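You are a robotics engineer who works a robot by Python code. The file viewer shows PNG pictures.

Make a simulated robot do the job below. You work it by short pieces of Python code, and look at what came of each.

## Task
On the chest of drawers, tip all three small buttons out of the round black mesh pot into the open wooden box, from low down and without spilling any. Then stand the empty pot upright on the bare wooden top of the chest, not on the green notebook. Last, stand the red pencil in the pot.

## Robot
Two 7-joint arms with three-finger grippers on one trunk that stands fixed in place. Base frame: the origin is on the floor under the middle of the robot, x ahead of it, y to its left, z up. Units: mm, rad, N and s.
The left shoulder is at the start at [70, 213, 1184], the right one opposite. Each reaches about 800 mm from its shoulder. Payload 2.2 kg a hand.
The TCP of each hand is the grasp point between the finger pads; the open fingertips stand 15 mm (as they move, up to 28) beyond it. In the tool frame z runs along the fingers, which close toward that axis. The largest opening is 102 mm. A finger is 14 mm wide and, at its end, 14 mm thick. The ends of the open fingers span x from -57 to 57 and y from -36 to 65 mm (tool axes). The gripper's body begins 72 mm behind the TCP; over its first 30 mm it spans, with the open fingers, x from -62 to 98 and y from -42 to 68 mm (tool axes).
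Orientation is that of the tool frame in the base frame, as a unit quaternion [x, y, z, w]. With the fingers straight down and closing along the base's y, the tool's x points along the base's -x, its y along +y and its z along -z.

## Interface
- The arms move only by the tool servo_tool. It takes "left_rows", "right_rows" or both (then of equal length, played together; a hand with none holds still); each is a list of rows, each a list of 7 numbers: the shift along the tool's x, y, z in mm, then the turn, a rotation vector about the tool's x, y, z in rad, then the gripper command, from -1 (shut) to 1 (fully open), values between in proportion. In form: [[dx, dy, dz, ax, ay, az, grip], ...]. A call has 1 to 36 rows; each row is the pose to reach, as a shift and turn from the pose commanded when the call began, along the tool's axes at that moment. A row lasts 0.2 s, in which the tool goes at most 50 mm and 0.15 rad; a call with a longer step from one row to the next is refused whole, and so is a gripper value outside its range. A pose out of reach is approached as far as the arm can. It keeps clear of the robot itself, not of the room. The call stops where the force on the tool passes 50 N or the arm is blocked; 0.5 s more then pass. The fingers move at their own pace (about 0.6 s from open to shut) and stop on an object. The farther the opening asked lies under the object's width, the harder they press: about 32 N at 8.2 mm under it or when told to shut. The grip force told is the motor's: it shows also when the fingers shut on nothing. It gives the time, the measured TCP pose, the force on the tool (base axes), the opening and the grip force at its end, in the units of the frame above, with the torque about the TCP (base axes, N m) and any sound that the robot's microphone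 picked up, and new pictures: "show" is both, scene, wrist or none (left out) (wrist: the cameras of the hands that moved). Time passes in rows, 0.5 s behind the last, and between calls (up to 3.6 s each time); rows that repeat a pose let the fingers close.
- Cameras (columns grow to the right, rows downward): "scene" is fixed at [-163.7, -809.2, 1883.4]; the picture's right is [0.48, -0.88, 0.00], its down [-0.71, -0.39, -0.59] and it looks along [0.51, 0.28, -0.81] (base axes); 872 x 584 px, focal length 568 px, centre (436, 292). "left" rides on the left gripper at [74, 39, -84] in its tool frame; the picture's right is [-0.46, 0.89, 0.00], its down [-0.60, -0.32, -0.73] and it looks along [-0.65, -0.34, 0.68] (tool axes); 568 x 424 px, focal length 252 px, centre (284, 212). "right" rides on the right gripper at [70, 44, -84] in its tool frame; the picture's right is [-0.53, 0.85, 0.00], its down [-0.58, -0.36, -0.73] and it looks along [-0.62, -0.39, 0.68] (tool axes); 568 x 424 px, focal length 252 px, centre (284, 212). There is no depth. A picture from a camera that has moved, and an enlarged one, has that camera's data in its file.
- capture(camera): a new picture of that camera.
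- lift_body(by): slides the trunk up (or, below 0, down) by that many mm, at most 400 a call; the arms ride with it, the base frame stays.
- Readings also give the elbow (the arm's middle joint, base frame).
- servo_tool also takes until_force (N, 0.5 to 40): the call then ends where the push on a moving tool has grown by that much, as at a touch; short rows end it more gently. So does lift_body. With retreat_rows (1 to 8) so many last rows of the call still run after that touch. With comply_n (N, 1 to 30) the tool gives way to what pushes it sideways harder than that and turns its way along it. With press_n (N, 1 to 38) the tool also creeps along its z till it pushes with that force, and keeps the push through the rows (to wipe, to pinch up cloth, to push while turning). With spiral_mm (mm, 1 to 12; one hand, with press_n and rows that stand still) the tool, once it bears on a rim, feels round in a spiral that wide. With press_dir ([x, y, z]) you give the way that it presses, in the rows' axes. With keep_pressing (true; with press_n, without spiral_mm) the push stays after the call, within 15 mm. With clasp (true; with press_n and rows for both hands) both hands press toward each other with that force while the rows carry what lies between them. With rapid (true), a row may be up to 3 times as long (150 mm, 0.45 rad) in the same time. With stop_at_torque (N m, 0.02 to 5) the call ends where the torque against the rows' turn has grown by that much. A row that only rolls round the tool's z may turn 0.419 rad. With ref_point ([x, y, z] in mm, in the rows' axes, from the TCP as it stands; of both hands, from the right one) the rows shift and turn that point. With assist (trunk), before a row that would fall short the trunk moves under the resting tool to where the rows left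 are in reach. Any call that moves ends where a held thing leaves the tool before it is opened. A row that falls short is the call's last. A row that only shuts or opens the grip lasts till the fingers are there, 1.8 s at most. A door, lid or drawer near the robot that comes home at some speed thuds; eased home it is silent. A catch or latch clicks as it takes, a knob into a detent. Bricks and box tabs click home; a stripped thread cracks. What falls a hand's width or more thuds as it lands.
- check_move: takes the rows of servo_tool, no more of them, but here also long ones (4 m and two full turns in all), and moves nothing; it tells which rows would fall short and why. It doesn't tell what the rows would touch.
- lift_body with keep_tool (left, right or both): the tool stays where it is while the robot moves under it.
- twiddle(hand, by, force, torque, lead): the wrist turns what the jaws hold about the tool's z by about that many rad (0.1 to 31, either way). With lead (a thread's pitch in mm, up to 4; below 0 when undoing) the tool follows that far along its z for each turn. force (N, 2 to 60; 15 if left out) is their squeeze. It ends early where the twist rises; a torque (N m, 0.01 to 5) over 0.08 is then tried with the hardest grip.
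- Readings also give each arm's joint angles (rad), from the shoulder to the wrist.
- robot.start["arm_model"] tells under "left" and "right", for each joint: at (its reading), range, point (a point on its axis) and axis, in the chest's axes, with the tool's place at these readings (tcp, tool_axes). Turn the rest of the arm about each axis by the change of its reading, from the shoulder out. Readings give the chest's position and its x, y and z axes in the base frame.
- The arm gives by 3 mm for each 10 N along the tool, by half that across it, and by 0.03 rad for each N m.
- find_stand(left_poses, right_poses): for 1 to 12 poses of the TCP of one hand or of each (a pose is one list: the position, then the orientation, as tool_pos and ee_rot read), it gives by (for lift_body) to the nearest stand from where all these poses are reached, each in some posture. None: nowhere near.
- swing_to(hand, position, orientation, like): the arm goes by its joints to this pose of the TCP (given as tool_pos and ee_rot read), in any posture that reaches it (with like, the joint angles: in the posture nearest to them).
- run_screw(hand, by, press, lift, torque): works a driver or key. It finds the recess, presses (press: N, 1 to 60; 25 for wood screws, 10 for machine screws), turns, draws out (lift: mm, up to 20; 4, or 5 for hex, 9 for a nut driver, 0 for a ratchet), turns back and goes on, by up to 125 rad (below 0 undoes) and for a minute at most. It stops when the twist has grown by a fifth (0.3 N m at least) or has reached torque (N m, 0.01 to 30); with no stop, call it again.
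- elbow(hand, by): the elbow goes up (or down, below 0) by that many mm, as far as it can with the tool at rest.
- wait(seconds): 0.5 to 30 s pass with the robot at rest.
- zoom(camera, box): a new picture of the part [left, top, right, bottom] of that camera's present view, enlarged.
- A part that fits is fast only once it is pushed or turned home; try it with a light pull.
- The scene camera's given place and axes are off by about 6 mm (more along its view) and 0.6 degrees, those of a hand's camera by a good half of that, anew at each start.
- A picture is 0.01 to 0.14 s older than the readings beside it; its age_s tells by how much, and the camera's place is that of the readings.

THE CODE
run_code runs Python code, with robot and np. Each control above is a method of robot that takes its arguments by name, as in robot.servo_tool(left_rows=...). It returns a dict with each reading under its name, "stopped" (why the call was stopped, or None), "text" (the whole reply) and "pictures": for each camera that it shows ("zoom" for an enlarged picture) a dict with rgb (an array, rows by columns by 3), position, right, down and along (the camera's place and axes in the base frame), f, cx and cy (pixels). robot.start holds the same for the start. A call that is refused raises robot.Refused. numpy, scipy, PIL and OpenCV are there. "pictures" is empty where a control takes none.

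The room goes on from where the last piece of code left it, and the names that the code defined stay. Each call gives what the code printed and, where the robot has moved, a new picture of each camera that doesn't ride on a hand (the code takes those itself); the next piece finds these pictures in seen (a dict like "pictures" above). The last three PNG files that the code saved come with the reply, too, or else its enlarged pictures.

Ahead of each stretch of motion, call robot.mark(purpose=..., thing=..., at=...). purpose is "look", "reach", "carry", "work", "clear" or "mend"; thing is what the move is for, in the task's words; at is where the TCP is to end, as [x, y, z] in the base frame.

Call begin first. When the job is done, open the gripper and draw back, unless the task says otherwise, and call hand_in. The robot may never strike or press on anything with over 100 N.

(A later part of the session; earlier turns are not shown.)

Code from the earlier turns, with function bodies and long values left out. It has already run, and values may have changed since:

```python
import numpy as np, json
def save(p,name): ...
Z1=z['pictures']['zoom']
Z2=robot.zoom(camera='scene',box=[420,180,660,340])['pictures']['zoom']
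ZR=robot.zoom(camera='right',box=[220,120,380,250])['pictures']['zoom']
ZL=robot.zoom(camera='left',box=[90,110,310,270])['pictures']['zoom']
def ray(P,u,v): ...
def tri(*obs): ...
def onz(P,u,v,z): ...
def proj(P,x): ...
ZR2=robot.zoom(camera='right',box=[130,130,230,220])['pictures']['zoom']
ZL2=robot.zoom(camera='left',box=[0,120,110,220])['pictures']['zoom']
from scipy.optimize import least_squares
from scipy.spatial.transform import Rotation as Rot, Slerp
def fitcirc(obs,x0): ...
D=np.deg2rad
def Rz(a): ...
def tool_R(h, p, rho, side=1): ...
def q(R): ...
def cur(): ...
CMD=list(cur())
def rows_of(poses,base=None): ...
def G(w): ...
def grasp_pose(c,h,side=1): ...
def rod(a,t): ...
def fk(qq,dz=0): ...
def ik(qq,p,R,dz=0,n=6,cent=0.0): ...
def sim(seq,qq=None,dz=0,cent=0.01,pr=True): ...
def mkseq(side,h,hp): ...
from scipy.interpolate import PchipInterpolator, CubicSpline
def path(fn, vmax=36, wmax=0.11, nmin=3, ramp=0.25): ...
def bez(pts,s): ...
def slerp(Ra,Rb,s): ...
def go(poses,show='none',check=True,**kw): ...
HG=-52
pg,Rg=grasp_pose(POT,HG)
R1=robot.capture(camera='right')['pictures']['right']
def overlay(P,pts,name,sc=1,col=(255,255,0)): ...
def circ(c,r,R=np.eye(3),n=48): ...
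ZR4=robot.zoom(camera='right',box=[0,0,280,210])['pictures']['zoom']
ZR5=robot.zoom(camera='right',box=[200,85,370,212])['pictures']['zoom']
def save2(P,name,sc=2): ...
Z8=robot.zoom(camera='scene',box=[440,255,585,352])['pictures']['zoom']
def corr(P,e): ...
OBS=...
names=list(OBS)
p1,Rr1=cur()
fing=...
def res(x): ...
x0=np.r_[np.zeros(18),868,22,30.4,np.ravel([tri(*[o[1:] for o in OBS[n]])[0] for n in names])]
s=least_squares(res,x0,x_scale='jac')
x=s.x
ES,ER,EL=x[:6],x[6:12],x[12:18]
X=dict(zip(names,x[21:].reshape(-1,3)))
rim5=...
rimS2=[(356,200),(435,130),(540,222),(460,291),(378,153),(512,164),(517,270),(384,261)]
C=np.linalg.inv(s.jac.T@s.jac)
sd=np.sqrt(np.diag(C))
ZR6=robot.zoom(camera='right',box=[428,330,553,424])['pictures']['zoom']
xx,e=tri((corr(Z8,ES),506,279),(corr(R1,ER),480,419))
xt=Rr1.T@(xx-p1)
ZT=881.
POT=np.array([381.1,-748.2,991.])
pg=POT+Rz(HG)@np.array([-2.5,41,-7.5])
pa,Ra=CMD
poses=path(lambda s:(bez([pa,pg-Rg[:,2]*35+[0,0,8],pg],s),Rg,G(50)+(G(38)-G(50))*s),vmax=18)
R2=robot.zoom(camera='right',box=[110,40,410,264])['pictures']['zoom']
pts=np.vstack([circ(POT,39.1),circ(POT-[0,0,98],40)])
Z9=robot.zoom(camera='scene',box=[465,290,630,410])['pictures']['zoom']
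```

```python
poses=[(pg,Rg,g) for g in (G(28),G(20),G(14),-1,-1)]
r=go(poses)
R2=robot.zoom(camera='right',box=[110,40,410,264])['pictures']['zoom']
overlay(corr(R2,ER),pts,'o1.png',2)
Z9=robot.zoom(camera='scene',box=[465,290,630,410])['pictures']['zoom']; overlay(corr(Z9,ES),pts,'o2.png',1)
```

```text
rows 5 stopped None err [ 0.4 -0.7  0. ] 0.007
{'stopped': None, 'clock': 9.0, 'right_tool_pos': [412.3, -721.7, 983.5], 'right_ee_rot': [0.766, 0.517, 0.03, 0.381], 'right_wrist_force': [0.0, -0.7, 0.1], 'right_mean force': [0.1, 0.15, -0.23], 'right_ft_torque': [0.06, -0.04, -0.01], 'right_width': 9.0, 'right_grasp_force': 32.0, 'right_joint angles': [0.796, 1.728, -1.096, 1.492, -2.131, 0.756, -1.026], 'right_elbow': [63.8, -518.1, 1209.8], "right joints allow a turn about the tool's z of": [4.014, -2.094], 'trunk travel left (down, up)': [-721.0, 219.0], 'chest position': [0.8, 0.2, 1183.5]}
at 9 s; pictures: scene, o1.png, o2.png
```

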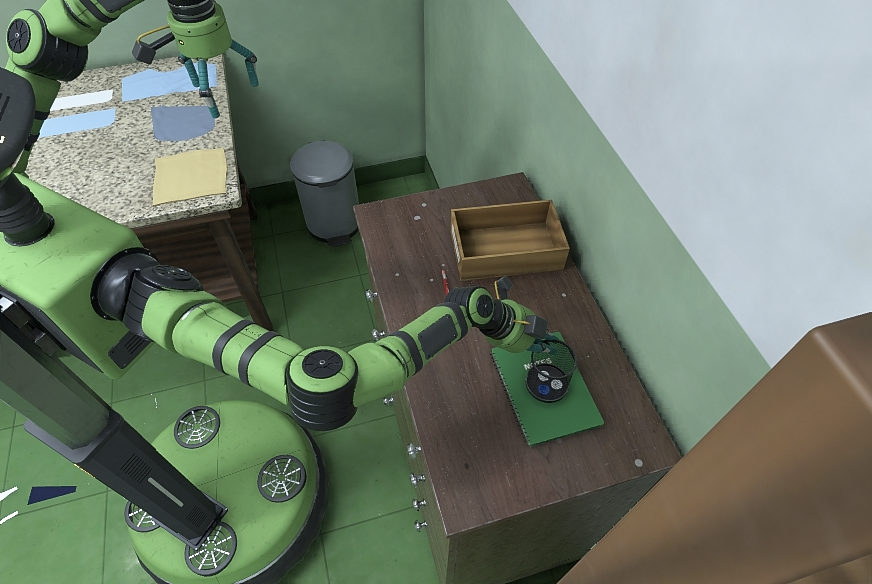

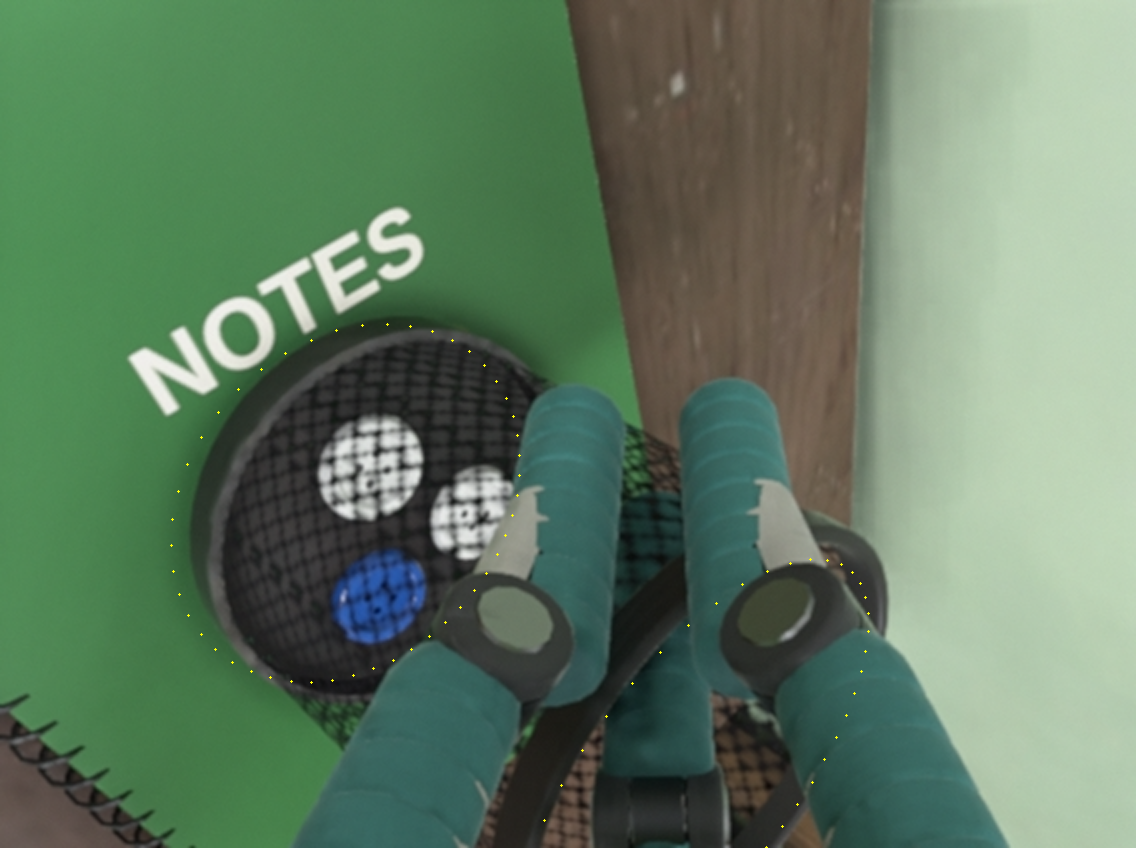

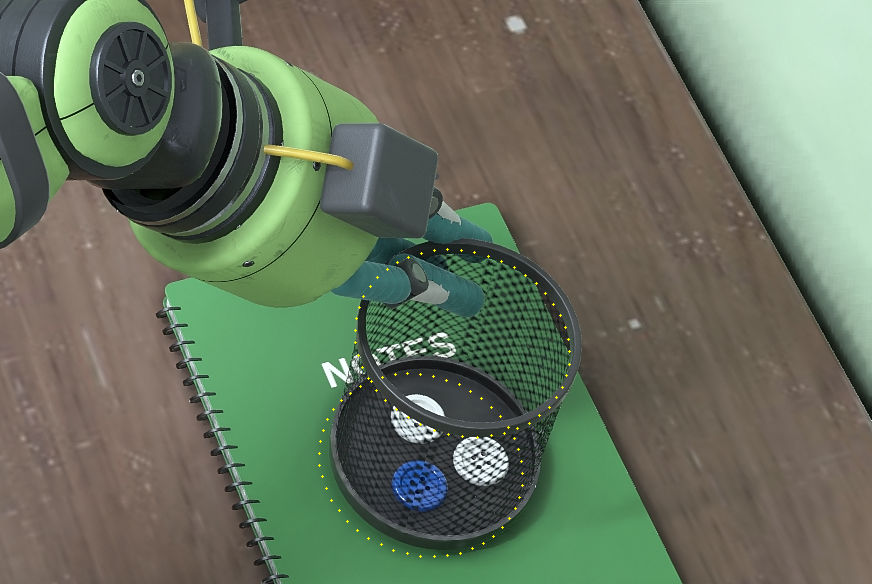

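```python
S_,R_=corr(Z9,ES),corr(R2,ER)
B=np.array([tri((S_,418,419),(R_,185.5,234))[0],tri((S_,481,461),(R_,240,256))[0],tri((S_,420,485),(R_,190,298))[0]])
B0=np.array([X['w1'],X['w2'],X['blue']]);print(B-B0)
print(fitcirc([(S_,[(361,335),(470,243),(577,345),(480,428),(545,269),(385,392),(556,400)]),(R_,[(u/2,v/2) for u,v in [(540,835),(590,735),(660,640),(820,535),(865,550),(883,600),(785,835)]])],[380,-750,990,39]))
pc,Rc=cur()
rimc=np.array([384.6,-750.3,992.]);basec=POT-[0,0,98]+(B-B0).mean(0)
u=(rimc-basec)/np.linalg.norm(rimc-basec);print(u)
c_t=Rc.T@(rimc-pc);u_t=Rc.T@u
def frame(u):
    a=np.cross(u,[1,0,0.]);a/=np.linalg.norm(a);return np.column_stack([a,np.cross(u,a),u])
def potpts(): return np.vstack([circ(c_t-u_t*k,40.5,frame(u_t),36) for k in np.linspace(0,98,15)])
HAND=np.vstack([circ([0,0,z],r_,np.eye(3),24) for z,r_ in [(z,44) for z in range(-72,-135,-8)]+[(z,34) for z in range(-136,-180,-8)]+[(z,48) for z in range(-180,-260,-8)]+[(z,36) for z in range(-15,-72,-8)]+[(z,20) for z in range(28,-15,-8)]]
 +[np.array([Rz(150)@[67,y,z] for y in np.linspace(-20,22,7) for z in np.linspace(-83,-128,8)])]
 +[np.array([Rz(32)@[r_,y,z] for r_ in (75,95,115) for y in (-16,0,16) for z in (-72,-92,-112)])])
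bx=np.array([X['bNR'],X['bNL'],X['bFL'],X['bFR']]);BOXC=bx.mean(0)
eL=(bx[2]+bx[3]-bx[0]-bx[1])/2;eL[2]=0;BL=np.linalg.norm(eL);eL/=BL;eW=np.cross([0,0,1],eL);BW=((bx[1]+bx[2]-bx[0]-bx[3])/2)@eW
print(BOXC,BL,BW,eL,eW)
def dbox(P):
    Q=np.column_stack([(P-BOXC)@eL,(P-BOXC)@eW,P[:,2]]);zt=955.;out=[]
    for lo,hi in [([-BL/2,-BW/2,ZT],[BL/2,-BW/2+7,zt]),([-BL/2,BW/2-7,ZT],[BL/2,BW/2,zt]),([-BL/2,-BW/2,ZT],[-BL/2+7,BW/2,zt]),([BL/2-7,-BW/2,ZT],[BL/2,BW/2,zt]),([-BL/2,-BW/2,ZT],[BL/2,BW/2,ZT+7])]:
        out.append(np.linalg.norm(np.maximum(0,np.maximum(np.array(lo)-Q,Q-np.array(hi))),axis=1).min())
    return min(out)
nn=np.array([.7071,-.7071,0])
def info(p,R):
    u=R@u_t;PP=p+potpts()@R.T;H=p+HAND@R.T
    d=np.array([0,0,-1.]);d=d-u*(d@u);d/=np.linalg.norm(d);lip=p+R@c_t+39*d
    return 'T%4.0f az%5.0f tcp %s lip L%4.0f W%4.0f z%5.0f | box: pot %3.0f hand %3.0f | minz %4.0f wall %3.0f'%(np.rad2deg(np.arccos(u[2])),np.rad2deg(np.arctan2(u[1],u[0]))%360,p.round(),(lip-BOXC)@eL,(lip-BOXC)@eW,lip[2],dbox(PP),dbox(H),min(PP[:,2].min(),H[:,2].min()),985-max((PP@nn).max(),(H@nn).max()))
def lip_pose(L,W,z,h,p,rho):
    R=tool_R(h,p,rho);u=R@u_t;d=np.array([0,0,-1.]);d=d-u*(d@u);d/=np.linalg.norm(d)
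    lip=BOXC+eL*L+eW*W;lip[2]=z
    return lip-39*d-R@c_t,R
KP=[(0,15,995,-8,26,98),(0,20,968,-4,22,118),(0,22,955,-3,18,137),(0,24,945,-3,13,157),(0,26,950,-3,5,165),(0,26,968,-3,-4,168)]
for k in KP: print(info(*lip_pose(*k)))
```

```text
[[ 1.18077281 -3.67637116  0.01880726]
 [ 3.44735177 -5.24518005  1.12871846]
 [ 1.83462472 -7.95110976  1.05150575]]
(array([ 384.6, -748.5,  992.1,   40.2]), array([-1.4, -1.3,  0.1, -1.1,  2.3,  0.5, -0. ,  0.6,  0.5,  0.9, -0. ,
       -1. , -1.3,  1.2]))
[0.01368475 0.03583733 0.99926394]
[ 666.07306157 -535.51643091  953.98467129] 232.95203968138048 147.37876795897128 [ 0.59174196 -0.80612744  0.        ] [ 0.80612744  0.59174196 -0.        ]
T  75 az  218 tcp [ 707. -519. 1068.] lip L   0 W  15 z  995 | box: pot  22 hand  83 | minz  968 wall  80
T  90 az  215 tcp [ 699. -535. 1043.] lip L   0 W  20 z  968 | box: pot  11 hand  55 | minz  966 wall  75
T 103 az  208 tcp [ 687. -549. 1025.] lip L  -0 W  22 z  955 | box: pot   9 hand  29 | minz  954 wall  68
T 116 az  197 tcp [ 675. -559. 1003.] lip L   0 W  24 z  945 | box: pot   9 hand   3 | minz  944 wall  62
T 126 az  193 tcp [ 667. -561. 1001.] lip L  -0 W  26 z  950 | box: pot  19 hand   0 | minz  939 wall  65
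T 136 az  192 tcp [ 659. -562. 1013.] lip L  -0 W  26 z  968 | box: pot  36 hand   0 | minz  935 wall  72
at 9 s; pictures: none, as the robot has not moved
```

```python
from scipy.optimize import brentq
PPt=potpts()
for T in (100,110,120,130,140):
    print('T',T)
    for W in (12,22):
      for rho in (120,130,140,150,160):
        f=lambda p:np.rad2deg(np.arccos((tool_R(-4,p,rho)@u_t)[2]))-T
        try: pp=brentq(f,-35,60)
        except: continue
        for z in range(925,1030,2):
            P,R=lip_pose(-5,W,z,-4,pp,rho)
            if dbox(P+PPt@R.T)>=9 and dbox(P+HAND@R.T)>=11 and (P+HAND@R.T)[:,2].min()>ZT+25: break
        print(rho,round(pp),info(P,R))
```

```text
T 100
120 11 T 100 az  215 tcp [ 676. -540. 1033.] lip L  -5 W  12 z  957 | box: pot  10 hand  26 | minz  956 wall  83
130 18 T 100 az  210 tcp [ 679. -546. 1029.] lip L  -5 W  12 z  957 | box: pot  10 hand  33 | minz  956 wall  77
140 24 T 100 az  205 tcp [ 680. -552. 1025.] lip L  -5 W  12 z  957 | box: pot  10 hand  39 | minz  956 wall  69
150 28 T 100 az  199 tcp [ 680. -557. 1019.] lip L  -5 W  12 z  957 | box: pot  10 hand  44 | minz  956 wall  62
160 31 T 100 az  192 tcp [ 678. -560. 1014.] lip L  -5 W  12 z  957 | box: pot  11 hand  45 | minz  956 wall  56
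120 11 T 100 az  215 tcp [ 684. -534. 1035.] lip L  -5 W  22 z  959 | box: pot  10 hand  28 | minz  958 wall  81
130 18 T 100 az  210 tcp [ 687. -540. 1031.] lip L  -5 W  22 z  959 | box: pot  10 hand  35 | minz  958 wall  75
140 24 T 100 az  205 tcp [ 688. -546. 1027.] lip L  -5 W  22 z  959 | box: pot  11 hand  41 | minz  958 wall  68
150 28 T 100 az  199 tcp [ 688. -551. 1021.] lip L  -5 W  22 z  959 | box: pot  11 hand  46 | minz  958 wall  61
160 31 T 100 az  192 tcp [ 686. -554. 1014.] lip L  -5 W  22 z  957 | box: pot   9 hand  43 | minz  956 wall  54
T 110
120 -2 T 110 az  217 tcp [ 662. -544. 1039.] lip L  -5 W  12 z  963 | box: pot  25 hand  12 | minz  962 wall  88
130 6 T 110 az  212 tcp [ 666. -550. 1028.] lip L  -5 W  12 z  955 | box: pot  17 hand  12 | minz  954 wall  81
140 12 T 110 az  206 tcp [ 668. -555. 1017.] lip L  -5 W  12 z  949 | box: pot  12 hand  12 | minz  948 wall  75
150 17 T 110 az  200 tcp [ 669. -559. 1010.] lip L  -5 W  12 z  947 | box: pot  10 hand  15 | minz  946 wall  68
160 21 T 110 az  193 tcp [ 668. -562. 1004.] lip L  -5 W  12 z  947 | box: pot  11 hand  18 | minz  946 wall  62
120 -2 T 110 az  217 tcp [ 670. -538. 1039.] lip L  -5 W  22 z  963 | box: pot  21 hand  11 | minz  962 wall  86
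130 6 T 110 az  212 tcp [ 674. -544. 1030.] lip L  -5 W  22 z  957 | box: pot  16 hand  13 | minz  956 wall  80
140 12 T 110 az  206 tcp [ 676. -549. 1019.] lip L  -5 W  22 z  951 | box: pot  10 hand  14 | minz  950 wall  73
150 17 T 110 az  200 tcp [ 677. -553. 1014.] lip L  -5 W  22 z  951 | box: pot  11 hand  19 | minz  950 wall  66
160 21 T 110 az  193 tcp [ 676. -556. 1006.] lip L  -5 W  22 z  949 | box: pot   9 hand  18 | minz  948 wall  60
T 120
120 -16 T 120 az  222 tcp [ 649. -548. 1055.] lip L  -5 W  12 z  983 | box: pot  50 hand  11 | minz  939 wall  94
130 -7 T 120 az  216 tcp [ 654. -553. 1045.] lip L  -5 W  12 z  975 | box: pot  43 hand  11 | minz  960 wall  88
140 0 T 120 az  209 tcp [ 657. -558. 1036.] lip L  -5 W  12 z  969 | box: pot  38 hand  12 | minz  966 wall  81
150 6 T 120 az  202 tcp [ 658. -561. 1025.] lip L  -5 W  12 z  963 | box: pot  33 hand  12 | minz  962 wall  75
160 10 T 120 az  194 tcp [ 658. -563. 1015.] lip L  -5 W  12 z  959 | box: pot  30 hand  12 | minz  958 wall  69
120 -16 T 120 az  222 tcp [ 657. -542. 1059.] lip L  -5 W  22 z  987 | box: pot  49 hand  11 | minz  943 wall  93
130 -7 T 120 az  216 tcp [ 662. -547. 1047.] lip L  -5 W  22 z  977 | box: pot  40 hand  11 | minz  962 wall  86
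140 0 T 120 az  209 tcp [ 665. -552. 1036.] lip L  -5 W  22 z  969 | box: pot  33 hand  11 | minz  966 wall  80
150 6 T 120 az  202 tcp [ 666. -555. 1025.] lip L  -5 W  22 z  963 | box: pot  28 hand  12 | minz  962 wall  73
160 10 T 120 az  194 tcp [ 666. -557. 1017.] lip L  -5 W  22 z  961 | box: pot  26 hand  12 | minz  960 wall  67
T 130
120 -31 T 130 az  230 tcp [ 638. -553. 1079.] lip L  -5 W  12 z 1015 | box: pot  79 hand  15 | minz  907 wall  96
130 -21 T 130 az  222 tcp [ 642. -558. 1064.] lip L  -5 W  12 z  999 | box: pot  67 hand  13 | minz  930 wall  96
140 -12 T 130 az  214 tcp [ 646. -562. 1052.] lip L  -5 W  12 z  989 | box: pot  60 hand  11 | minz  953 wall  89
150 -5 T 130 az  206 tcp [ 648. -564. 1041.] lip L  -5 W  12 z  983 | box: pot  55 hand  12 | minz  963 wall  83
160 0 T 130 az  197 tcp [ 649. -565. 1030.] lip L  -5 W  12 z  977 | box: pot  50 hand  11 | minz  959 wall  77
120 -31 T 130 az  230 tcp [ 646. -547. 1083.] lip L  -5 W  22 z 1019 | box: pot  76 hand  12 | minz  911 wall  94
130 -21 T 130 az  222 tcp [ 650. -552. 1068.] lip L  -5 W  22 z 1003 | box: pot  64 hand  12 | minz  934 wall  94
140 -12 T 130 az  214 tcp [ 654. -556. 1056.] lip L  -5 W  22 z  993 | box: pot  56 hand  13 | minz  957 wall  88
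150 -5 T 130 az  206 tcp [ 656. -558. 1041.] lip L  -5 W  22 z  983 | box: pot  49 hand  11 | minz  963 wall  81
160 0 T 130 az  197 tcp [ 657. -559. 1034.] lip L  -5 W  22 z  981 | box: pot  47 hand  13 | minz  963 wall  76
T 140
140 -25 T 140 az  224 tcp [ 637. -568. 1071.] lip L  -5 W  12 z 1015 | box: pot  80 hand  13 | minz  919 wall  97
150 -17 T 140 az  212 tcp [ 639. -569. 1056.] lip L  -5 W  12 z 1003 | box: pot  71 hand  11 | minz  936 wall  91
160 -11 T 140 az  201 tcp [ 640. -569. 1045.] lip L  -5 W  12 z  997 | box: pot  67 hand  12 | minz  948 wall  86
140 -25 T 140 az  224 tcp [ 646. -562. 1077.] lip L  -5 W  22 z 1021 | box: pot  78 hand  13 | minz  925 wall  96
150 -17 T 140 az  212 tcp [ 648. -563. 1060.] lip L  -5 W  22 z 1007 | box: pot  67 hand  11 | minz  940 wall  90
160 -11 T 140 az  201 tcp [ 649. -563. 1047.] lip L  -5 W  22 z  999 | box: pot  61 hand  11 | minz  950 wall  85
at 9 s; pictures: none, as the robot has not moved
```

```python
for T in (110,120,130):
    print('T',T)
    for W in (-14,-6,2):
      for rho in (140,150,160):
        f=lambda p:np.rad2deg(np.arccos((tool_R(0,p,rho)@u_t)[2]))-T
        pp=brentq(f,-35,60)
        for z in range(915,1030,2):
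            P,R=lip_pose(-5,W,z,2,pp,rho)
            if dbox(P+PPt@R.T)>=9 and dbox(P+HAND@R.T)>=10 and (P+HAND@R.T)[:,2].min()>ZT+25: break
        print(rho,round(pp),info(P,R))
```

```text
T 110
140 12 T 110 az  212 tcp [ 651. -570. 1005.] lip L  -5 W -14 z  937 | box: pot  10 hand  21 | minz  936 wall  86
150 17 T 110 az  206 tcp [ 651. -574. 1000.] lip L  -5 W -14 z  937 | box: pot  10 hand  17 | minz  936 wall  77
160 21 T 110 az  199 tcp [ 651. -577.  994.] lip L  -5 W -14 z  937 | box: pot  10 hand  12 | minz  936 wall  71
140 12 T 110 az  212 tcp [ 657. -566. 1007.] lip L  -5 W  -6 z  939 | box: pot   9 hand  25 | minz  938 wall  84
150 17 T 110 az  206 tcp [ 658. -570. 1002.] lip L  -5 W  -6 z  939 | box: pot   9 hand  22 | minz  938 wall  76
160 21 T 110 az  199 tcp [ 657. -573.  996.] lip L  -5 W  -6 z  939 | box: pot   9 hand  17 | minz  938 wall  70
140 12 T 110 az  212 tcp [ 664. -561. 1011.] lip L  -5 W   2 z  943 | box: pot  10 hand  18 | minz  942 wall  83
150 17 T 110 az  206 tcp [ 664. -565. 1006.] lip L  -5 W   2 z  943 | box: pot  10 hand  18 | minz  942 wall  75
160 21 T 110 az  199 tcp [ 664. -568. 1000.] lip L  -5 W   2 z  943 | box: pot  11 hand  20 | minz  942 wall  69
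T 120
140 0 T 120 az  215 tcp [ 639. -575. 1002.] lip L  -5 W -14 z  935 | box: pot  22 hand  11 | minz  932 wall  91
150 6 T 120 az  208 tcp [ 641. -578.  999.] lip L  -5 W -14 z  937 | box: pot  24 hand  10 | minz  936 wall  84
160 10 T 120 az  200 tcp [ 641. -580.  999.] lip L  -5 W -14 z  943 | box: pot  29 hand  11 | minz  942 wall  77
140 0 T 120 az  215 tcp [ 646. -570. 1002.] lip L  -5 W  -6 z  935 | box: pot  18 hand  11 | minz  932 wall  90
150 6 T 120 az  208 tcp [ 647. -573.  999.] lip L  -5 W  -6 z  937 | box: pot  20 hand  11 | minz  936 wall  83
160 10 T 120 az  200 tcp [ 648. -575.  997.] lip L  -5 W  -6 z  941 | box: pot  24 hand  11 | minz  940 wall  76
140 0 T 120 az  215 tcp [ 652. -565. 1004.] lip L  -5 W   2 z  937 | box: pot  15 hand  10 | minz  934 wall  89
150 6 T 120 az  208 tcp [ 654. -568.  997.] lip L  -5 W   2 z  935 | box: pot  14 hand  10 | minz  934 wall  82
160 10 T 120 az  200 tcp [ 654. -570.  995.] lip L  -5 W   2 z  939 | box: pot  18 hand  11 | minz  938 wall  75
T 130
140 -12 T 130 az  220 tcp [ 629. -580. 1008.] lip L  -5 W -14 z  945 | box: pot  32 hand  11 | minz  909 wall  97
150 -5 T 130 az  212 tcp [ 631. -582. 1003.] lip L  -5 W -14 z  945 | box: pot  32 hand  10 | minz  925 wall  91
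160 0 T 130 az  203 tcp [ 632. -583. 1002.] lip L  -5 W -14 z  949 | box: pot  30 hand  11 | minz  931 wall  85
140 -12 T 130 az  220 tcp [ 636. -575. 1010.] lip L  -5 W  -6 z  947 | box: pot  39 hand  11 | minz  911 wall  95
150 -5 T 130 az  212 tcp [ 638. -577. 1005.] lip L  -5 W  -6 z  947 | box: pot  39 hand  11 | minz  927 wall  90
160 0 T 130 az  203 tcp [ 639. -578. 1002.] lip L  -5 W  -6 z  949 | box: pot  36 hand  11 | minz  931 wall  84
140 -12 T 130 az  220 tcp [ 642. -570. 1016.] lip L  -5 W   2 z  953 | box: pot  39 hand  11 | minz  917 wall  94
150 -5 T 130 az  212 tcp [ 644. -573. 1005.] lip L  -5 W   2 z  947 | box: pot  34 hand  10 | minz  927 wall  89
160 0 T 130 az  203 tcp [ 645. -574. 1002.] lip L  -5 W   2 z  949 | box: pot  36 hand  11 | minz  931 wall  83
at 9 s; pictures: none, as the robot has not moved
```

```python
KP=[(-5,-8,994,-7,27,98),(-5,0,969,0,22,118),(-5,0,957,2,19,132),(-5,0,945,2,14.5,144),(-5,0,941,2,6,150),(-5,-1,950,2,-3,154),(-5,-4,972,2,-12,158)]
for k in KP: print(info(*lip_pose(*k)))
lift=pg+[6,5,55]
print(robot.check_move(right_rows=rows_of([(lift,Rg,-1)]+[(*lip_pose(*k),-1) for k in KP]))['text'])
robot.mark(purpose='carry',thing='round black mesh pot',at=lip_pose(*KP[0])[0].round().tolist())
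r=go(path(lambda s:(bez([pg,pg+[0,0,30],lift],s),Rg,-1),vmax=16))
def potmodel():
    p,R=cur();return p+np.vstack([circ(c_t,39.1,frame(u_t)),circ(c_t-98*u_t,40,frame(u_t))])@R.T
R2=robot.zoom(camera='right',box=[110,80,410,304])['pictures']['zoom']
overlay(corr(R2,ER),potmodel(),'o1.png',2)
Z9=robot.zoom(camera='scene',box=[475,275,640,395])['pictures']['zoom']; overlay(corr(Z9,ES),potmodel(),'o2.png',1)
```

```text
T  74 az  219 tcp [ 686. -528. 1066.] lip L  -5 W  -8 z  994 | box: pot  14 hand  87 | minz  966 wall  90
T  90 az  219 tcp [ 680. -541. 1044.] lip L  -5 W  -0 z  969 | box: pot  12 hand  57 | minz  967 wall  88
T 100 az  215 tcp [ 672. -554. 1029.] lip L  -5 W  -0 z  957 | box: pot  12 hand  38 | minz  956 wall  82
T 110 az  210 tcp [ 663. -564. 1011.] lip L  -5 W  -0 z  945 | box: pot  12 hand  21 | minz  944 wall  80
T 120 az  208 tcp [ 652. -570. 1003.] lip L  -5 W  -0 z  941 | box: pot  20 hand  16 | minz  940 wall  82
T 130 az  208 tcp [ 642. -575. 1006.] lip L  -5 W  -1 z  950 | box: pot  38 hand  13 | minz  931 wall  86
T 140 az  209 tcp [ 632. -581. 1021.] lip L  -5 W  -4 z  972 | box: pot  50 hand  19 | minz  922 wall  92
every row is in reach
rows 5 stopped None err [ 1.4 -0.4  1.2] 0.007
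{'stopped': None, 'clock': 10.8, 'right_tool_pos': [419.3, -716.4, 1039.7], 'right_ee_rot': [0.766, 0.517, 0.03, 0.381], 'right_wrist_force': [0.7, 0.2, -1.5], 'right_ft_torque': [0.03, 0.0, 0.0], 'right_width': 8.2, 'right_grasp_force': 31.5, 'right_joint angles': [0.841, 1.745, -0.96, 1.511, -2.059, 0.913, -1.147], 'right_elbow': [59.0, -512.1, 1218.3], "right joints allow a turn about the tool's z of": [4.189, -1.92], 'trunk travel left (down, up)': [-721.0, 219.0], 'chest position': [0.8, 0.1, 1183.5]}
at 11 s; pictures: scene, o1.png, o2.png
```

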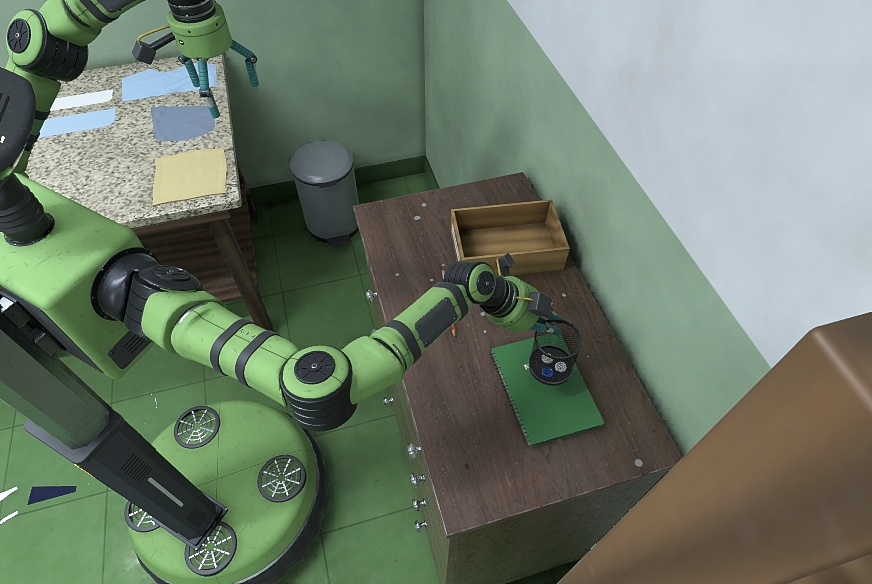

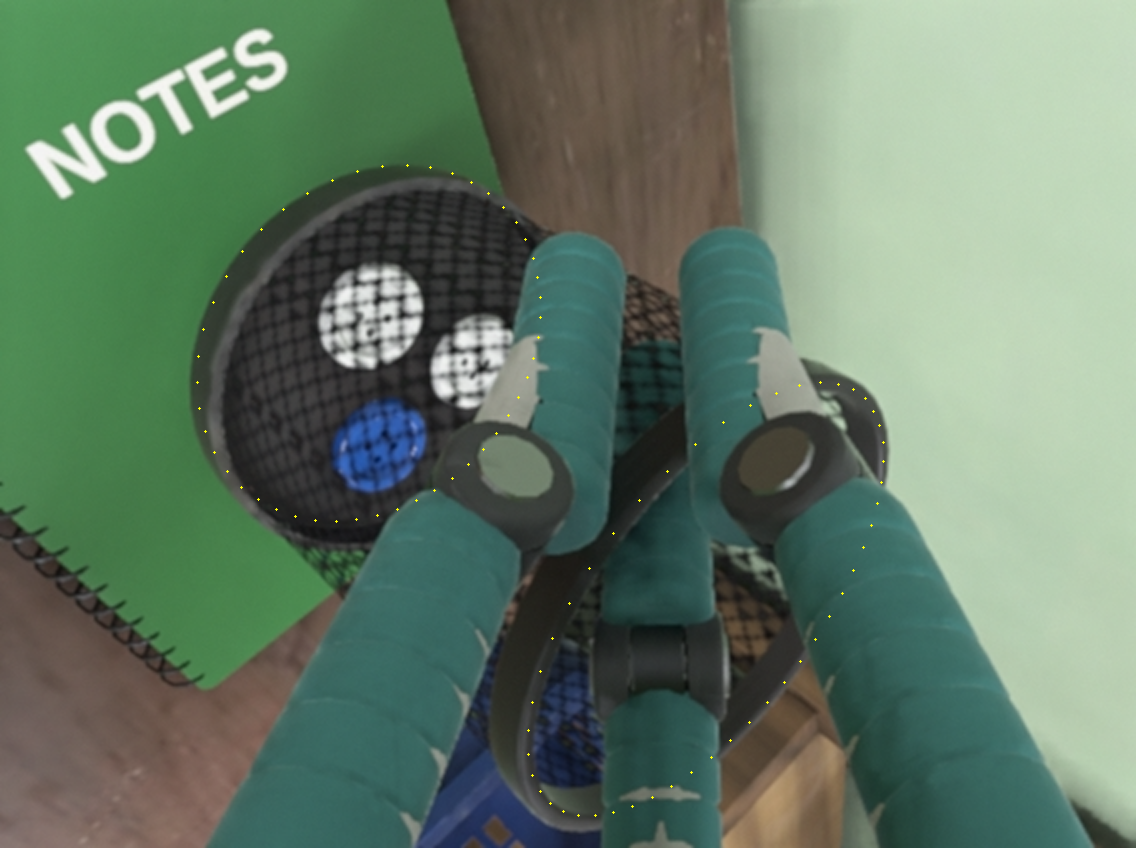

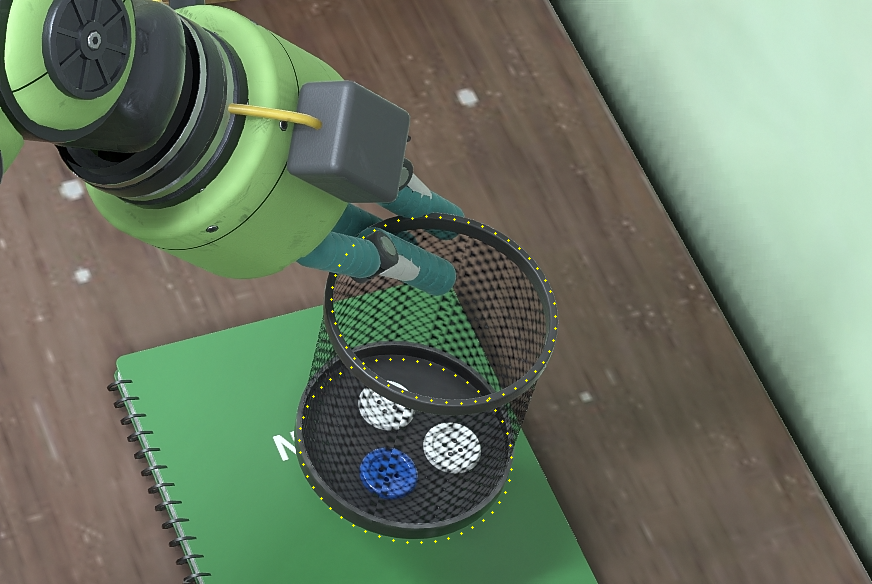

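```python
KP[0]=(-5,-8,1004,-7,28,94)
P0,R0p=lip_pose(*KP[0])
def carry(s):
    k=s**1.7
    return bez([lift,lift+[50,40,60],P0+[-70,-50,35],P0],s),tool_R(HG+(KP[0][3]-HG)*s,45+(KP[0][4]-45)*k,KP[0][5]*k),-1
poses=path(carry,vmax=30,wmax=0.1)
for p_,R_,g in poses: print(info(p_,R_))
sim(poses[::3]+[(*lip_pose(*k),-1) for k in KP])
print(len(poses),robot.check_move(right_rows=rows_of(poses+[(*lip_pose(*k),-1) for k in KP[1:]]))['text'])
```

```text
T   3 az   67 tcp [ 420. -715. 1040.] lip L -15 W-310 z 1047 | box: pot 233 hand 174 | minz  949 wall 140
T   2 az   73 tcp [ 425. -711. 1046.] lip L -17 W-306 z 1053 | box: pot 226 hand 175 | minz  955 wall 138
T   2 az   95 tcp [ 434. -703. 1054.] lip L -27 W-305 z 1061 | box: pot 213 hand 177 | minz  963 wall 135
T   2 az  152 tcp [ 448. -693. 1063.] lip L -28 W-325 z 1069 | box: pot 193 hand 179 | minz  971 wall 131
T   4 az  189 tcp [ 467. -679. 1073.] lip L -10 W-319 z 1075 | box: pot 166 hand 177 | minz  977 wall 126
T   8 az  203 tcp [ 490. -663. 1081.] lip L  -1 W-294 z 1078 | box: pot 134 hand 158 | minz  980 wall 120
T  13 az  209 tcp [ 514. -646. 1087.] lip L   3 W-265 z 1077 | box: pot 103 hand 141 | minz  981 wall 115
T  18 az  212 tcp [ 538. -629. 1091.] lip L   5 W-235 z 1074 | box: pot  75 hand 127 | minz  981 wall 110
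T  23 az  215 tcp [ 560. -613. 1094.] lip L   7 W-206 z 1069 | box: pot  59 hand 116 | minz  979 wall 106
T  29 az  216 tcp [ 580. -599. 1095.] lip L   7 W-180 z 1063 | box: pot  48 hand 110 | minz  977 wall 103
T  34 az  217 tcp [ 598. -587. 1094.] lip L   7 W-155 z 1056 | box: pot  31 hand 107 | minz  974 wall 100
T  39 az  218 tcp [ 614. -575. 1093.] lip L   6 W-131 z 1049 | box: pot  17 hand 106 | minz  972 wall  98
T  44 az  219 tcp [ 629. -565. 1092.] lip L   5 W-109 z 1042 | box: pot  29 hand 107 | minz  971 wall  96
T  49 az  220 tcp [ 643. -555. 1090.] lip L   4 W -88 z 1034 | box: pot  45 hand 111 | minz  969 wall  95
T  54 az  220 tcp [ 655. -547. 1087.] lip L   2 W -68 z 1027 | box: pot  51 hand 113 | minz  968 wall  94
T  59 az  220 tcp [ 666. -539. 1084.] lip L   0 W -49 z 1020 | box: pot  33 hand 112 | minz  968 wall  93
T  63 az  220 tcp [ 675. -533. 1081.] lip L  -2 W -33 z 1014 | box: pot  19 hand 105 | minz  969 wall  93
T  67 az  220 tcp [ 681. -528. 1078.] lip L  -3 W -22 z 1009 | box: pot  14 hand 100 | minz  969 wall  93
T  69 az  220 tcp [ 685. -526. 1077.] lip L  -4 W -14 z 1006 | box: pot  15 hand  96 | minz  970 wall  92
T  70 az  220 tcp [ 687. -524. 1075.] lip L  -5 W  -9 z 1005 | box: pot  17 hand  94 | minz  970 wall  92
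T  71 az  220 tcp [ 688. -523. 1075.] lip L  -5 W  -8 z 1004 | box: pot  18 hand  94 | minz  970 wall  92
[ 0.84  1.75 -0.96  1.52 -2.06  0.92 -1.15] 0.0 0.0 elbow [  59. -514. 1216.] wrist [ 326. -597. 1191.]
[ 0.87  1.7  -0.88  1.52 -2.03  0.96 -1.22] 0.0 0.0 elbow [  69. -515. 1209.] wrist [ 340. -585. 1212.]
[ 0.94  1.53 -0.77  1.49 -2.08  1.03 -1.11] 0.0 0.0 elbow [ 109. -514. 1181.] wrist [ 381. -556. 1229.]
[ 1.01  1.34 -0.73  1.42 -2.15  1.02 -0.89] 0.0 0.0 elbow [ 157. -502. 1155.] wrist [ 426. -529. 1225.]
[ 1.04  1.2  -0.71  1.33 -2.17  0.94 -0.67] 0.0 0.0 elbow [ 192. -487. 1138.] wrist [ 460. -512. 1212.]
[ 1.04  1.09 -0.68  1.23 -2.15  0.84 -0.48] 0.0 0.0 elbow [ 217. -472. 1123.] wrist [ 486. -503. 1193.]
[ 1.03  1.03 -0.66  1.17 -2.11  0.77 -0.37] 0.0 0.0 elbow [ 229. -462. 1115.] wrist [ 499. -501. 1178.]
[ 1.03  1.02 -0.66  1.15 -2.1   0.76 -0.36] 0.0 0.0 elbow [ 231. -460. 1113.] wrist [ 501. -500. 1175.]
[ 0.87  1.03 -0.54  1.06 -1.74  0.57 -0.39] 0.0 0.0 elbow [ 215. -464. 1093.] wrist [ 482. -541. 1124.]
[ 0.78  1.02 -0.45  1.   -1.53  0.54 -0.42] 0.0 0.0 elbow [ 209. -463. 1082.] wrist [ 470. -561. 1098.]
[ 0.66  0.99 -0.33  0.98 -1.34  0.48 -0.45] 0.0 0.0 elbow [ 199. -460. 1063.] wrist [ 456. -571. 1065.]
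[ 0.53  0.88 -0.08  0.95 -1.12  0.48 -0.73] 0.0 0.0 elbow [ 194. -444. 1031.] wrist [ 440. -577. 1025.]
[ 0.5   0.77  0.15  0.89 -0.97  0.58 -0.99] 0.0 0.0 elbow [ 198. -425. 1008.] wrist [ 429. -582.  995.]
[ 0.52  0.69  0.3   0.82 -0.86  0.7  -1.15] 0.0 0.0 elbow [ 208. -412. 1001.] wrist [ 424. -588.  977.]
21 every row is in reach
at 11 s; pictures: scene
```

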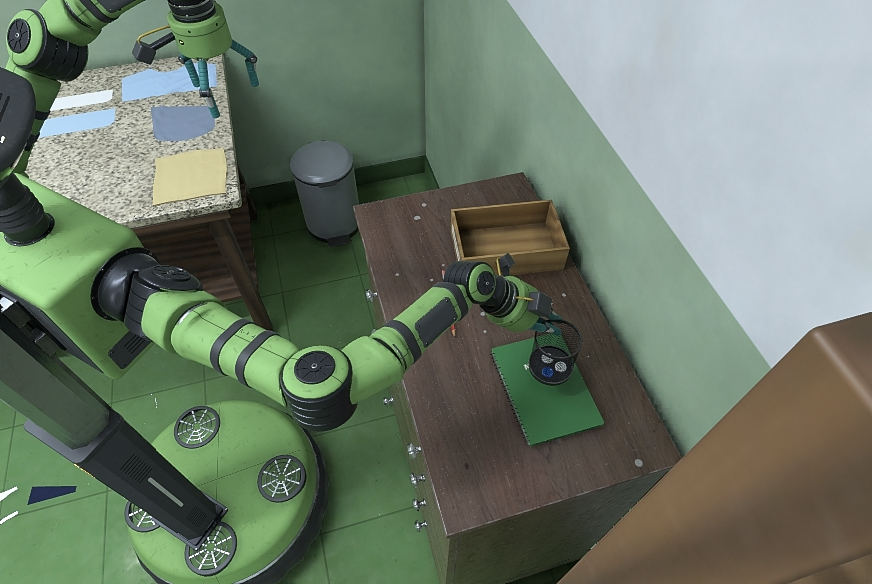

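```python
def carry(s):
    k=s**1.7
    return bez([lift,lift+[50,40,65],P0+[-70,-50,55],P0],s),tool_R(HG+(KP[0][3]-HG)*s,45+(KP[0][4]-45)*k,KP[0][5]*k),-1
poses=path(carry,vmax=30,wmax=0.1)
r=go(poses)
print(info(*cur()))
R2=robot.capture(camera='right')['pictures']['right']
bpts=np.vstack([np.linspace(bx[i],bx[(i+1)%4],20) for i in range(4)])
overlay(corr(R2,ER),np.vstack([potmodel(),bpts]),'o1.png',2)
Z9=robot.zoom(camera='scene',box=[420,130,640,300])['pictures']['zoom']; overlay(corr(Z9,ES),potmodel(),'o2.png',1)
```

```text
rows 21 stopped None err [ 1.1 -1.1 -0.3] 0.005
{'stopped': None, 'clock': 15.8, 'right_tool_pos': [689.2, -524.4, 1074.7], 'right_ee_rot': [0.845, 0.144, 0.494, 0.147], 'right_wrist_force': [0.4, 0.8, -1.5], 'right_ft_torque': [-0.05, 0.05, -0.01], 'right_width': 8.2, 'right_grasp_force': 31.8, 'right_joint angles': [1.018, 1.004, -0.627, 1.148, -2.114, 0.77, -0.377], 'right_elbow': [232.0, -461.3, 1111.2], "right joints allow a turn about the tool's z of": [4.014, -2.793], 'trunk travel left (down, up)': [-721.0, 219.0], 'chest position': [1.0, 0.2, 1183.0]}
T  71 az  220 tcp [ 689. -524. 1075.] lip L  -3 W  -8 z 1004 | box: pot  17 hand  93 | minz  970 wall  91
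at 16 s; pictures: scene, o1.png, o2.png
```

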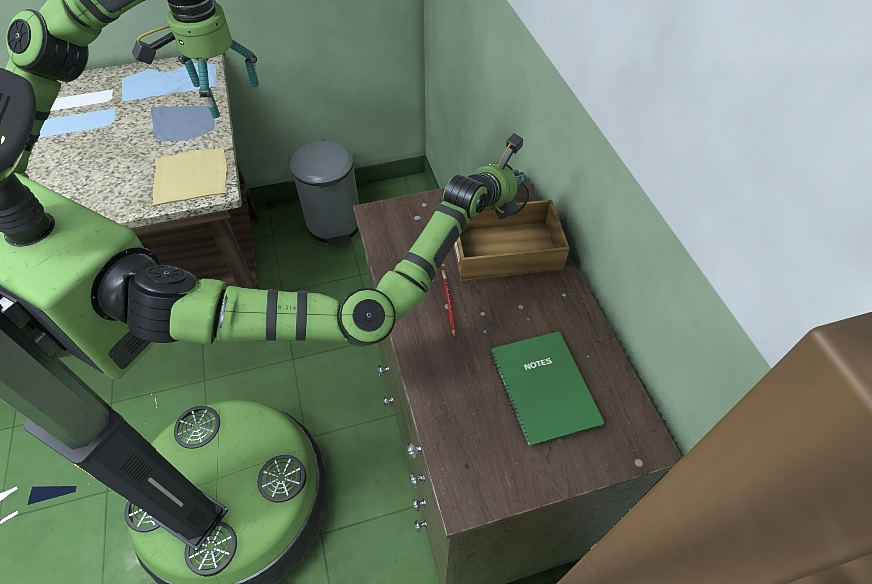

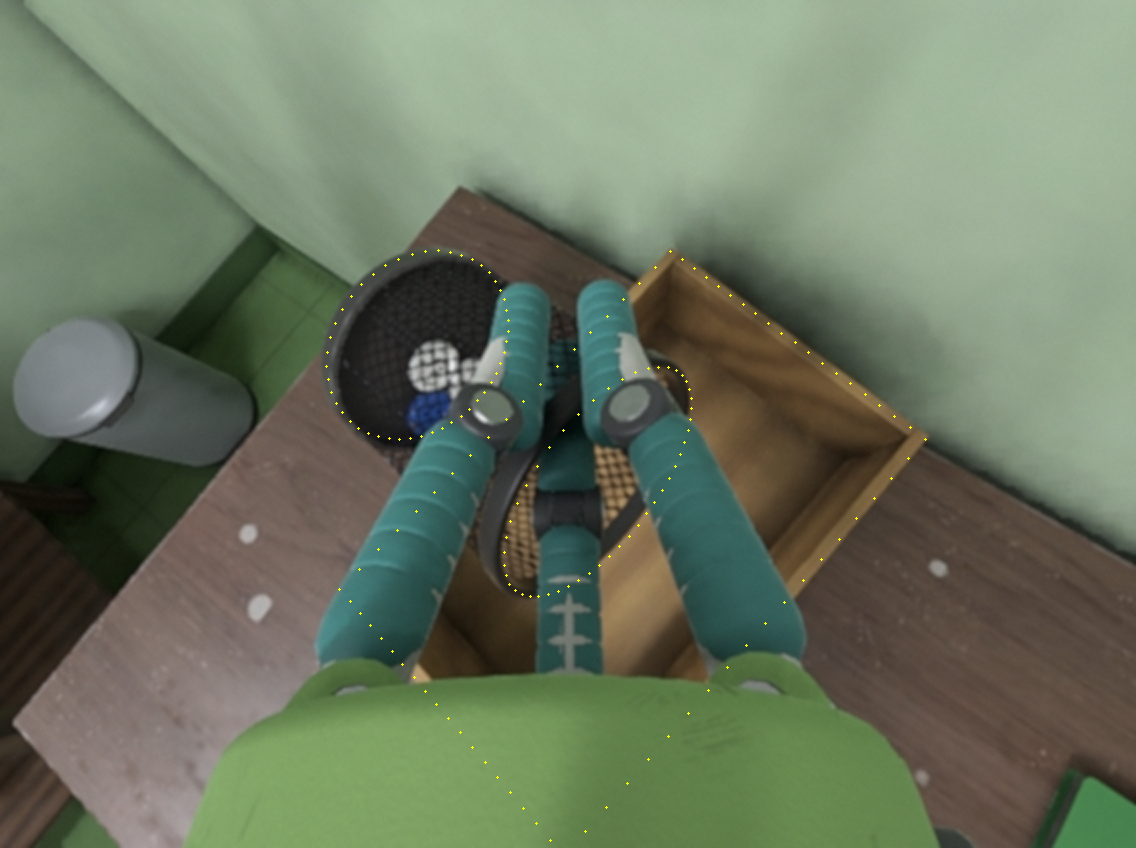

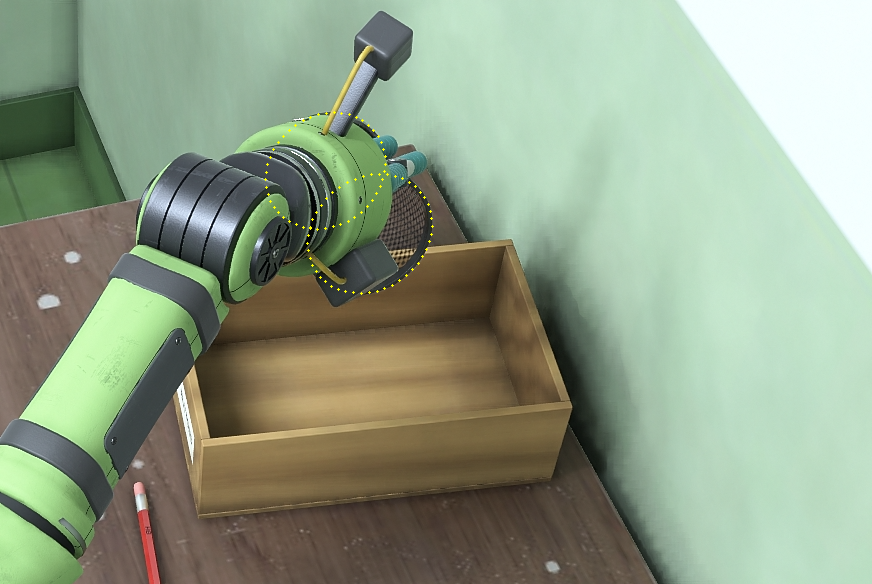

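```python
p,R=cur()
Z9=robot.zoom(camera='scene',box=[430,140,570,235])['pictures']['zoom']
hs=np.array([Rz(150)@[67,y,z] for y in np.linspace(-20,22,7) for z in np.linspace(-83,-128,8)])
overlay(corr(Z9,ES),p+np.vstack([hs,circ([0,0,-72],44),circ([0,0,-128],44)])@R.T,'o2.png',1)
KI=PchipInterpolator([71,90,100,110,120,130,140],np.array(KP,float))
Ts=[72,75,79,83,87,91,95,98,101,104,106,108,110,112,114,116,118,120,122,124,125.5,126.5,127]
poses=[(*lip_pose(*KI(T)),-1) for T in Ts]
for p_,R_,g in poses: print(info(p_,R_))
```

```text
T  72 az  220 tcp [ 688. -524. 1073.] lip L  -5 W  -7 z 1002 | box: pot  17 hand  92 | minz  970 wall  92
T  75 az  220 tcp [ 687. -526. 1068.] lip L  -5 W  -5 z  995 | box: pot  17 hand  88 | minz  968 wall  93
T  79 az  220 tcp [ 686. -529. 1061.] lip L  -5 W  -3 z  987 | box: pot  15 hand  83 | minz  967 wall  92
T  83 az  220 tcp [ 684. -533. 1055.] lip L  -5 W  -1 z  980 | box: pot  14 hand  75 | minz  966 wall  91
T  87 az  220 tcp [ 682. -537. 1048.] lip L  -5 W  -0 z  973 | box: pot  13 hand  65 | minz  967 wall  89
T  91 az  219 tcp [ 679. -542. 1042.] lip L  -5 W  -0 z  968 | box: pot  12 hand  55 | minz  966 wall  88
T  95 az  218 tcp [ 676. -548. 1036.] lip L  -5 W  -0 z  963 | box: pot  12 hand  47 | minz  961 wall  86
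T  98 az  216 tcp [ 674. -552. 1032.] lip L  -5 W  -0 z  959 | box: pot  12 hand  41 | minz  958 wall  83
T 101 az  215 tcp [ 671. -555. 1027.] lip L  -5 W  -0 z  956 | box: pot  12 hand  36 | minz  954 wall  81
T 104 az  213 tcp [ 668. -558. 1021.] lip L  -5 W  -0 z  952 | box: pot  12 hand  30 | minz  950 wall  80
T 106 az  212 tcp [ 666. -560. 1017.] lip L  -5 W  -0 z  949 | box: pot  12 hand  26 | minz  948 wall  80
T 108 az  211 tcp [ 665. -562. 1014.] lip L  -5 W  -0 z  947 | box: pot  12 hand  23 | minz  945 wall  80
T 110 az  210 tcp [ 663. -564. 1011.] lip L  -5 W  -0 z  945 | box: pot  12 hand  21 | minz  944 wall  80
T 112 az  209 tcp [ 661. -565. 1009.] lip L  -5 W  -0 z  944 | box: pot  13 hand  19 | minz  942 wall  80
T 114 az  209 tcp [ 659. -566. 1007.] lip L  -5 W  -0 z  943 | box: pot  15 hand  19 | minz  941 wall  80
T 116 az  208 tcp [ 656. -567. 1005.] lip L  -5 W  -0 z  942 | box: pot  16 hand  19 | minz  940 wall  81
T 118 az  208 tcp [ 654. -569. 1004.] lip L  -5 W  -0 z  941 | box: pot  18 hand  19 | minz  940 wall  81
T 120 az  208 tcp [ 652. -570. 1003.] lip L  -5 W  -0 z  941 | box: pot  20 hand  16 | minz  940 wall  82
T 122 az  208 tcp [ 650. -571. 1002.] lip L  -5 W  -0 z  942 | box: pot  23 hand  14 | minz  940 wall  83
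T 124 az  208 tcp [ 648. -572. 1003.] lip L  -5 W  -0 z  943 | box: pot  26 hand  13 | minz  939 wall  84
T 125 az  208 tcp [ 647. -572. 1003.] lip L  -5 W  -0 z  944 | box: pot  29 hand  13 | minz  937 wall  84
T 126 az  208 tcp [ 646. -573. 1004.] lip L  -5 W  -0 z  946 | box: pot  31 hand  13 | minz  936 wall  85
T 127 az  208 tcp [ 645. -573. 1004.] lip L  -5 W  -1 z  946 | box: pot  32 hand  13 | minz  936 wall  85
at 16 s; pictures: o2.png
```

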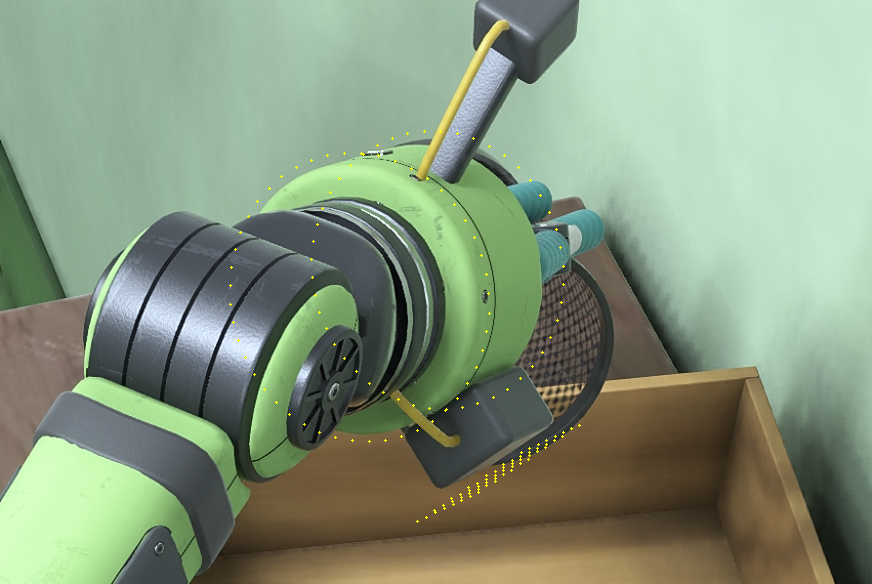

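```python
robot.mark(purpose='work',thing='tip the three buttons from the mesh pot into the open wooden box',at=poses[-1][0].round().tolist())
r=go(poses)
print(info(*cur()))
R2=robot.capture(camera='right')['pictures']['right'];save2(R2,'o1.png')
Z9=robot.zoom(camera='scene',box=[430,180,590,300])['pictures']['zoom']; save(Z9,'o2.png')
ZL3=robot.zoom(camera='left',box=[120,160,260,280])['pictures']['zoom']; save2(ZL3,'o3.png')
```

```text
rows 23 stopped None err [ 0.9 -0.4  0.3] 0.004
{'stopped': None, 'clock': 21.0, 'right_tool_pos': [646.2, -573.6, 1004.5], 'right_ee_rot': [0.679, -0.189, 0.677, -0.212], 'right_wrist_force': [1.3, 0.3, -1.5], 'right_ft_torque': [-0.1, 0.04, -0.03], 'right_width': 8.2, 'right_grasp_force': 31.9, 'right_joint angles': [0.51, 0.768, 0.14, 0.908, -1.091, 0.569, -0.892], 'right_elbow': [200.4, -425.6, 1009.9], "right joints allow a turn about the tool's z of": [4.887, -2.094], 'trunk travel left (down, up)': [-721.0, 219.0], 'chest position': [0.9, 0.2, 1183.0]}
T 127 az  208 tcp [ 646. -574. 1004.] lip L  -4 W   0 z  947 | box: pot  32 hand  13 | minz  936 wall  84
at 21 s; pictures: scene, o1.png, o2.png, o3.png
```

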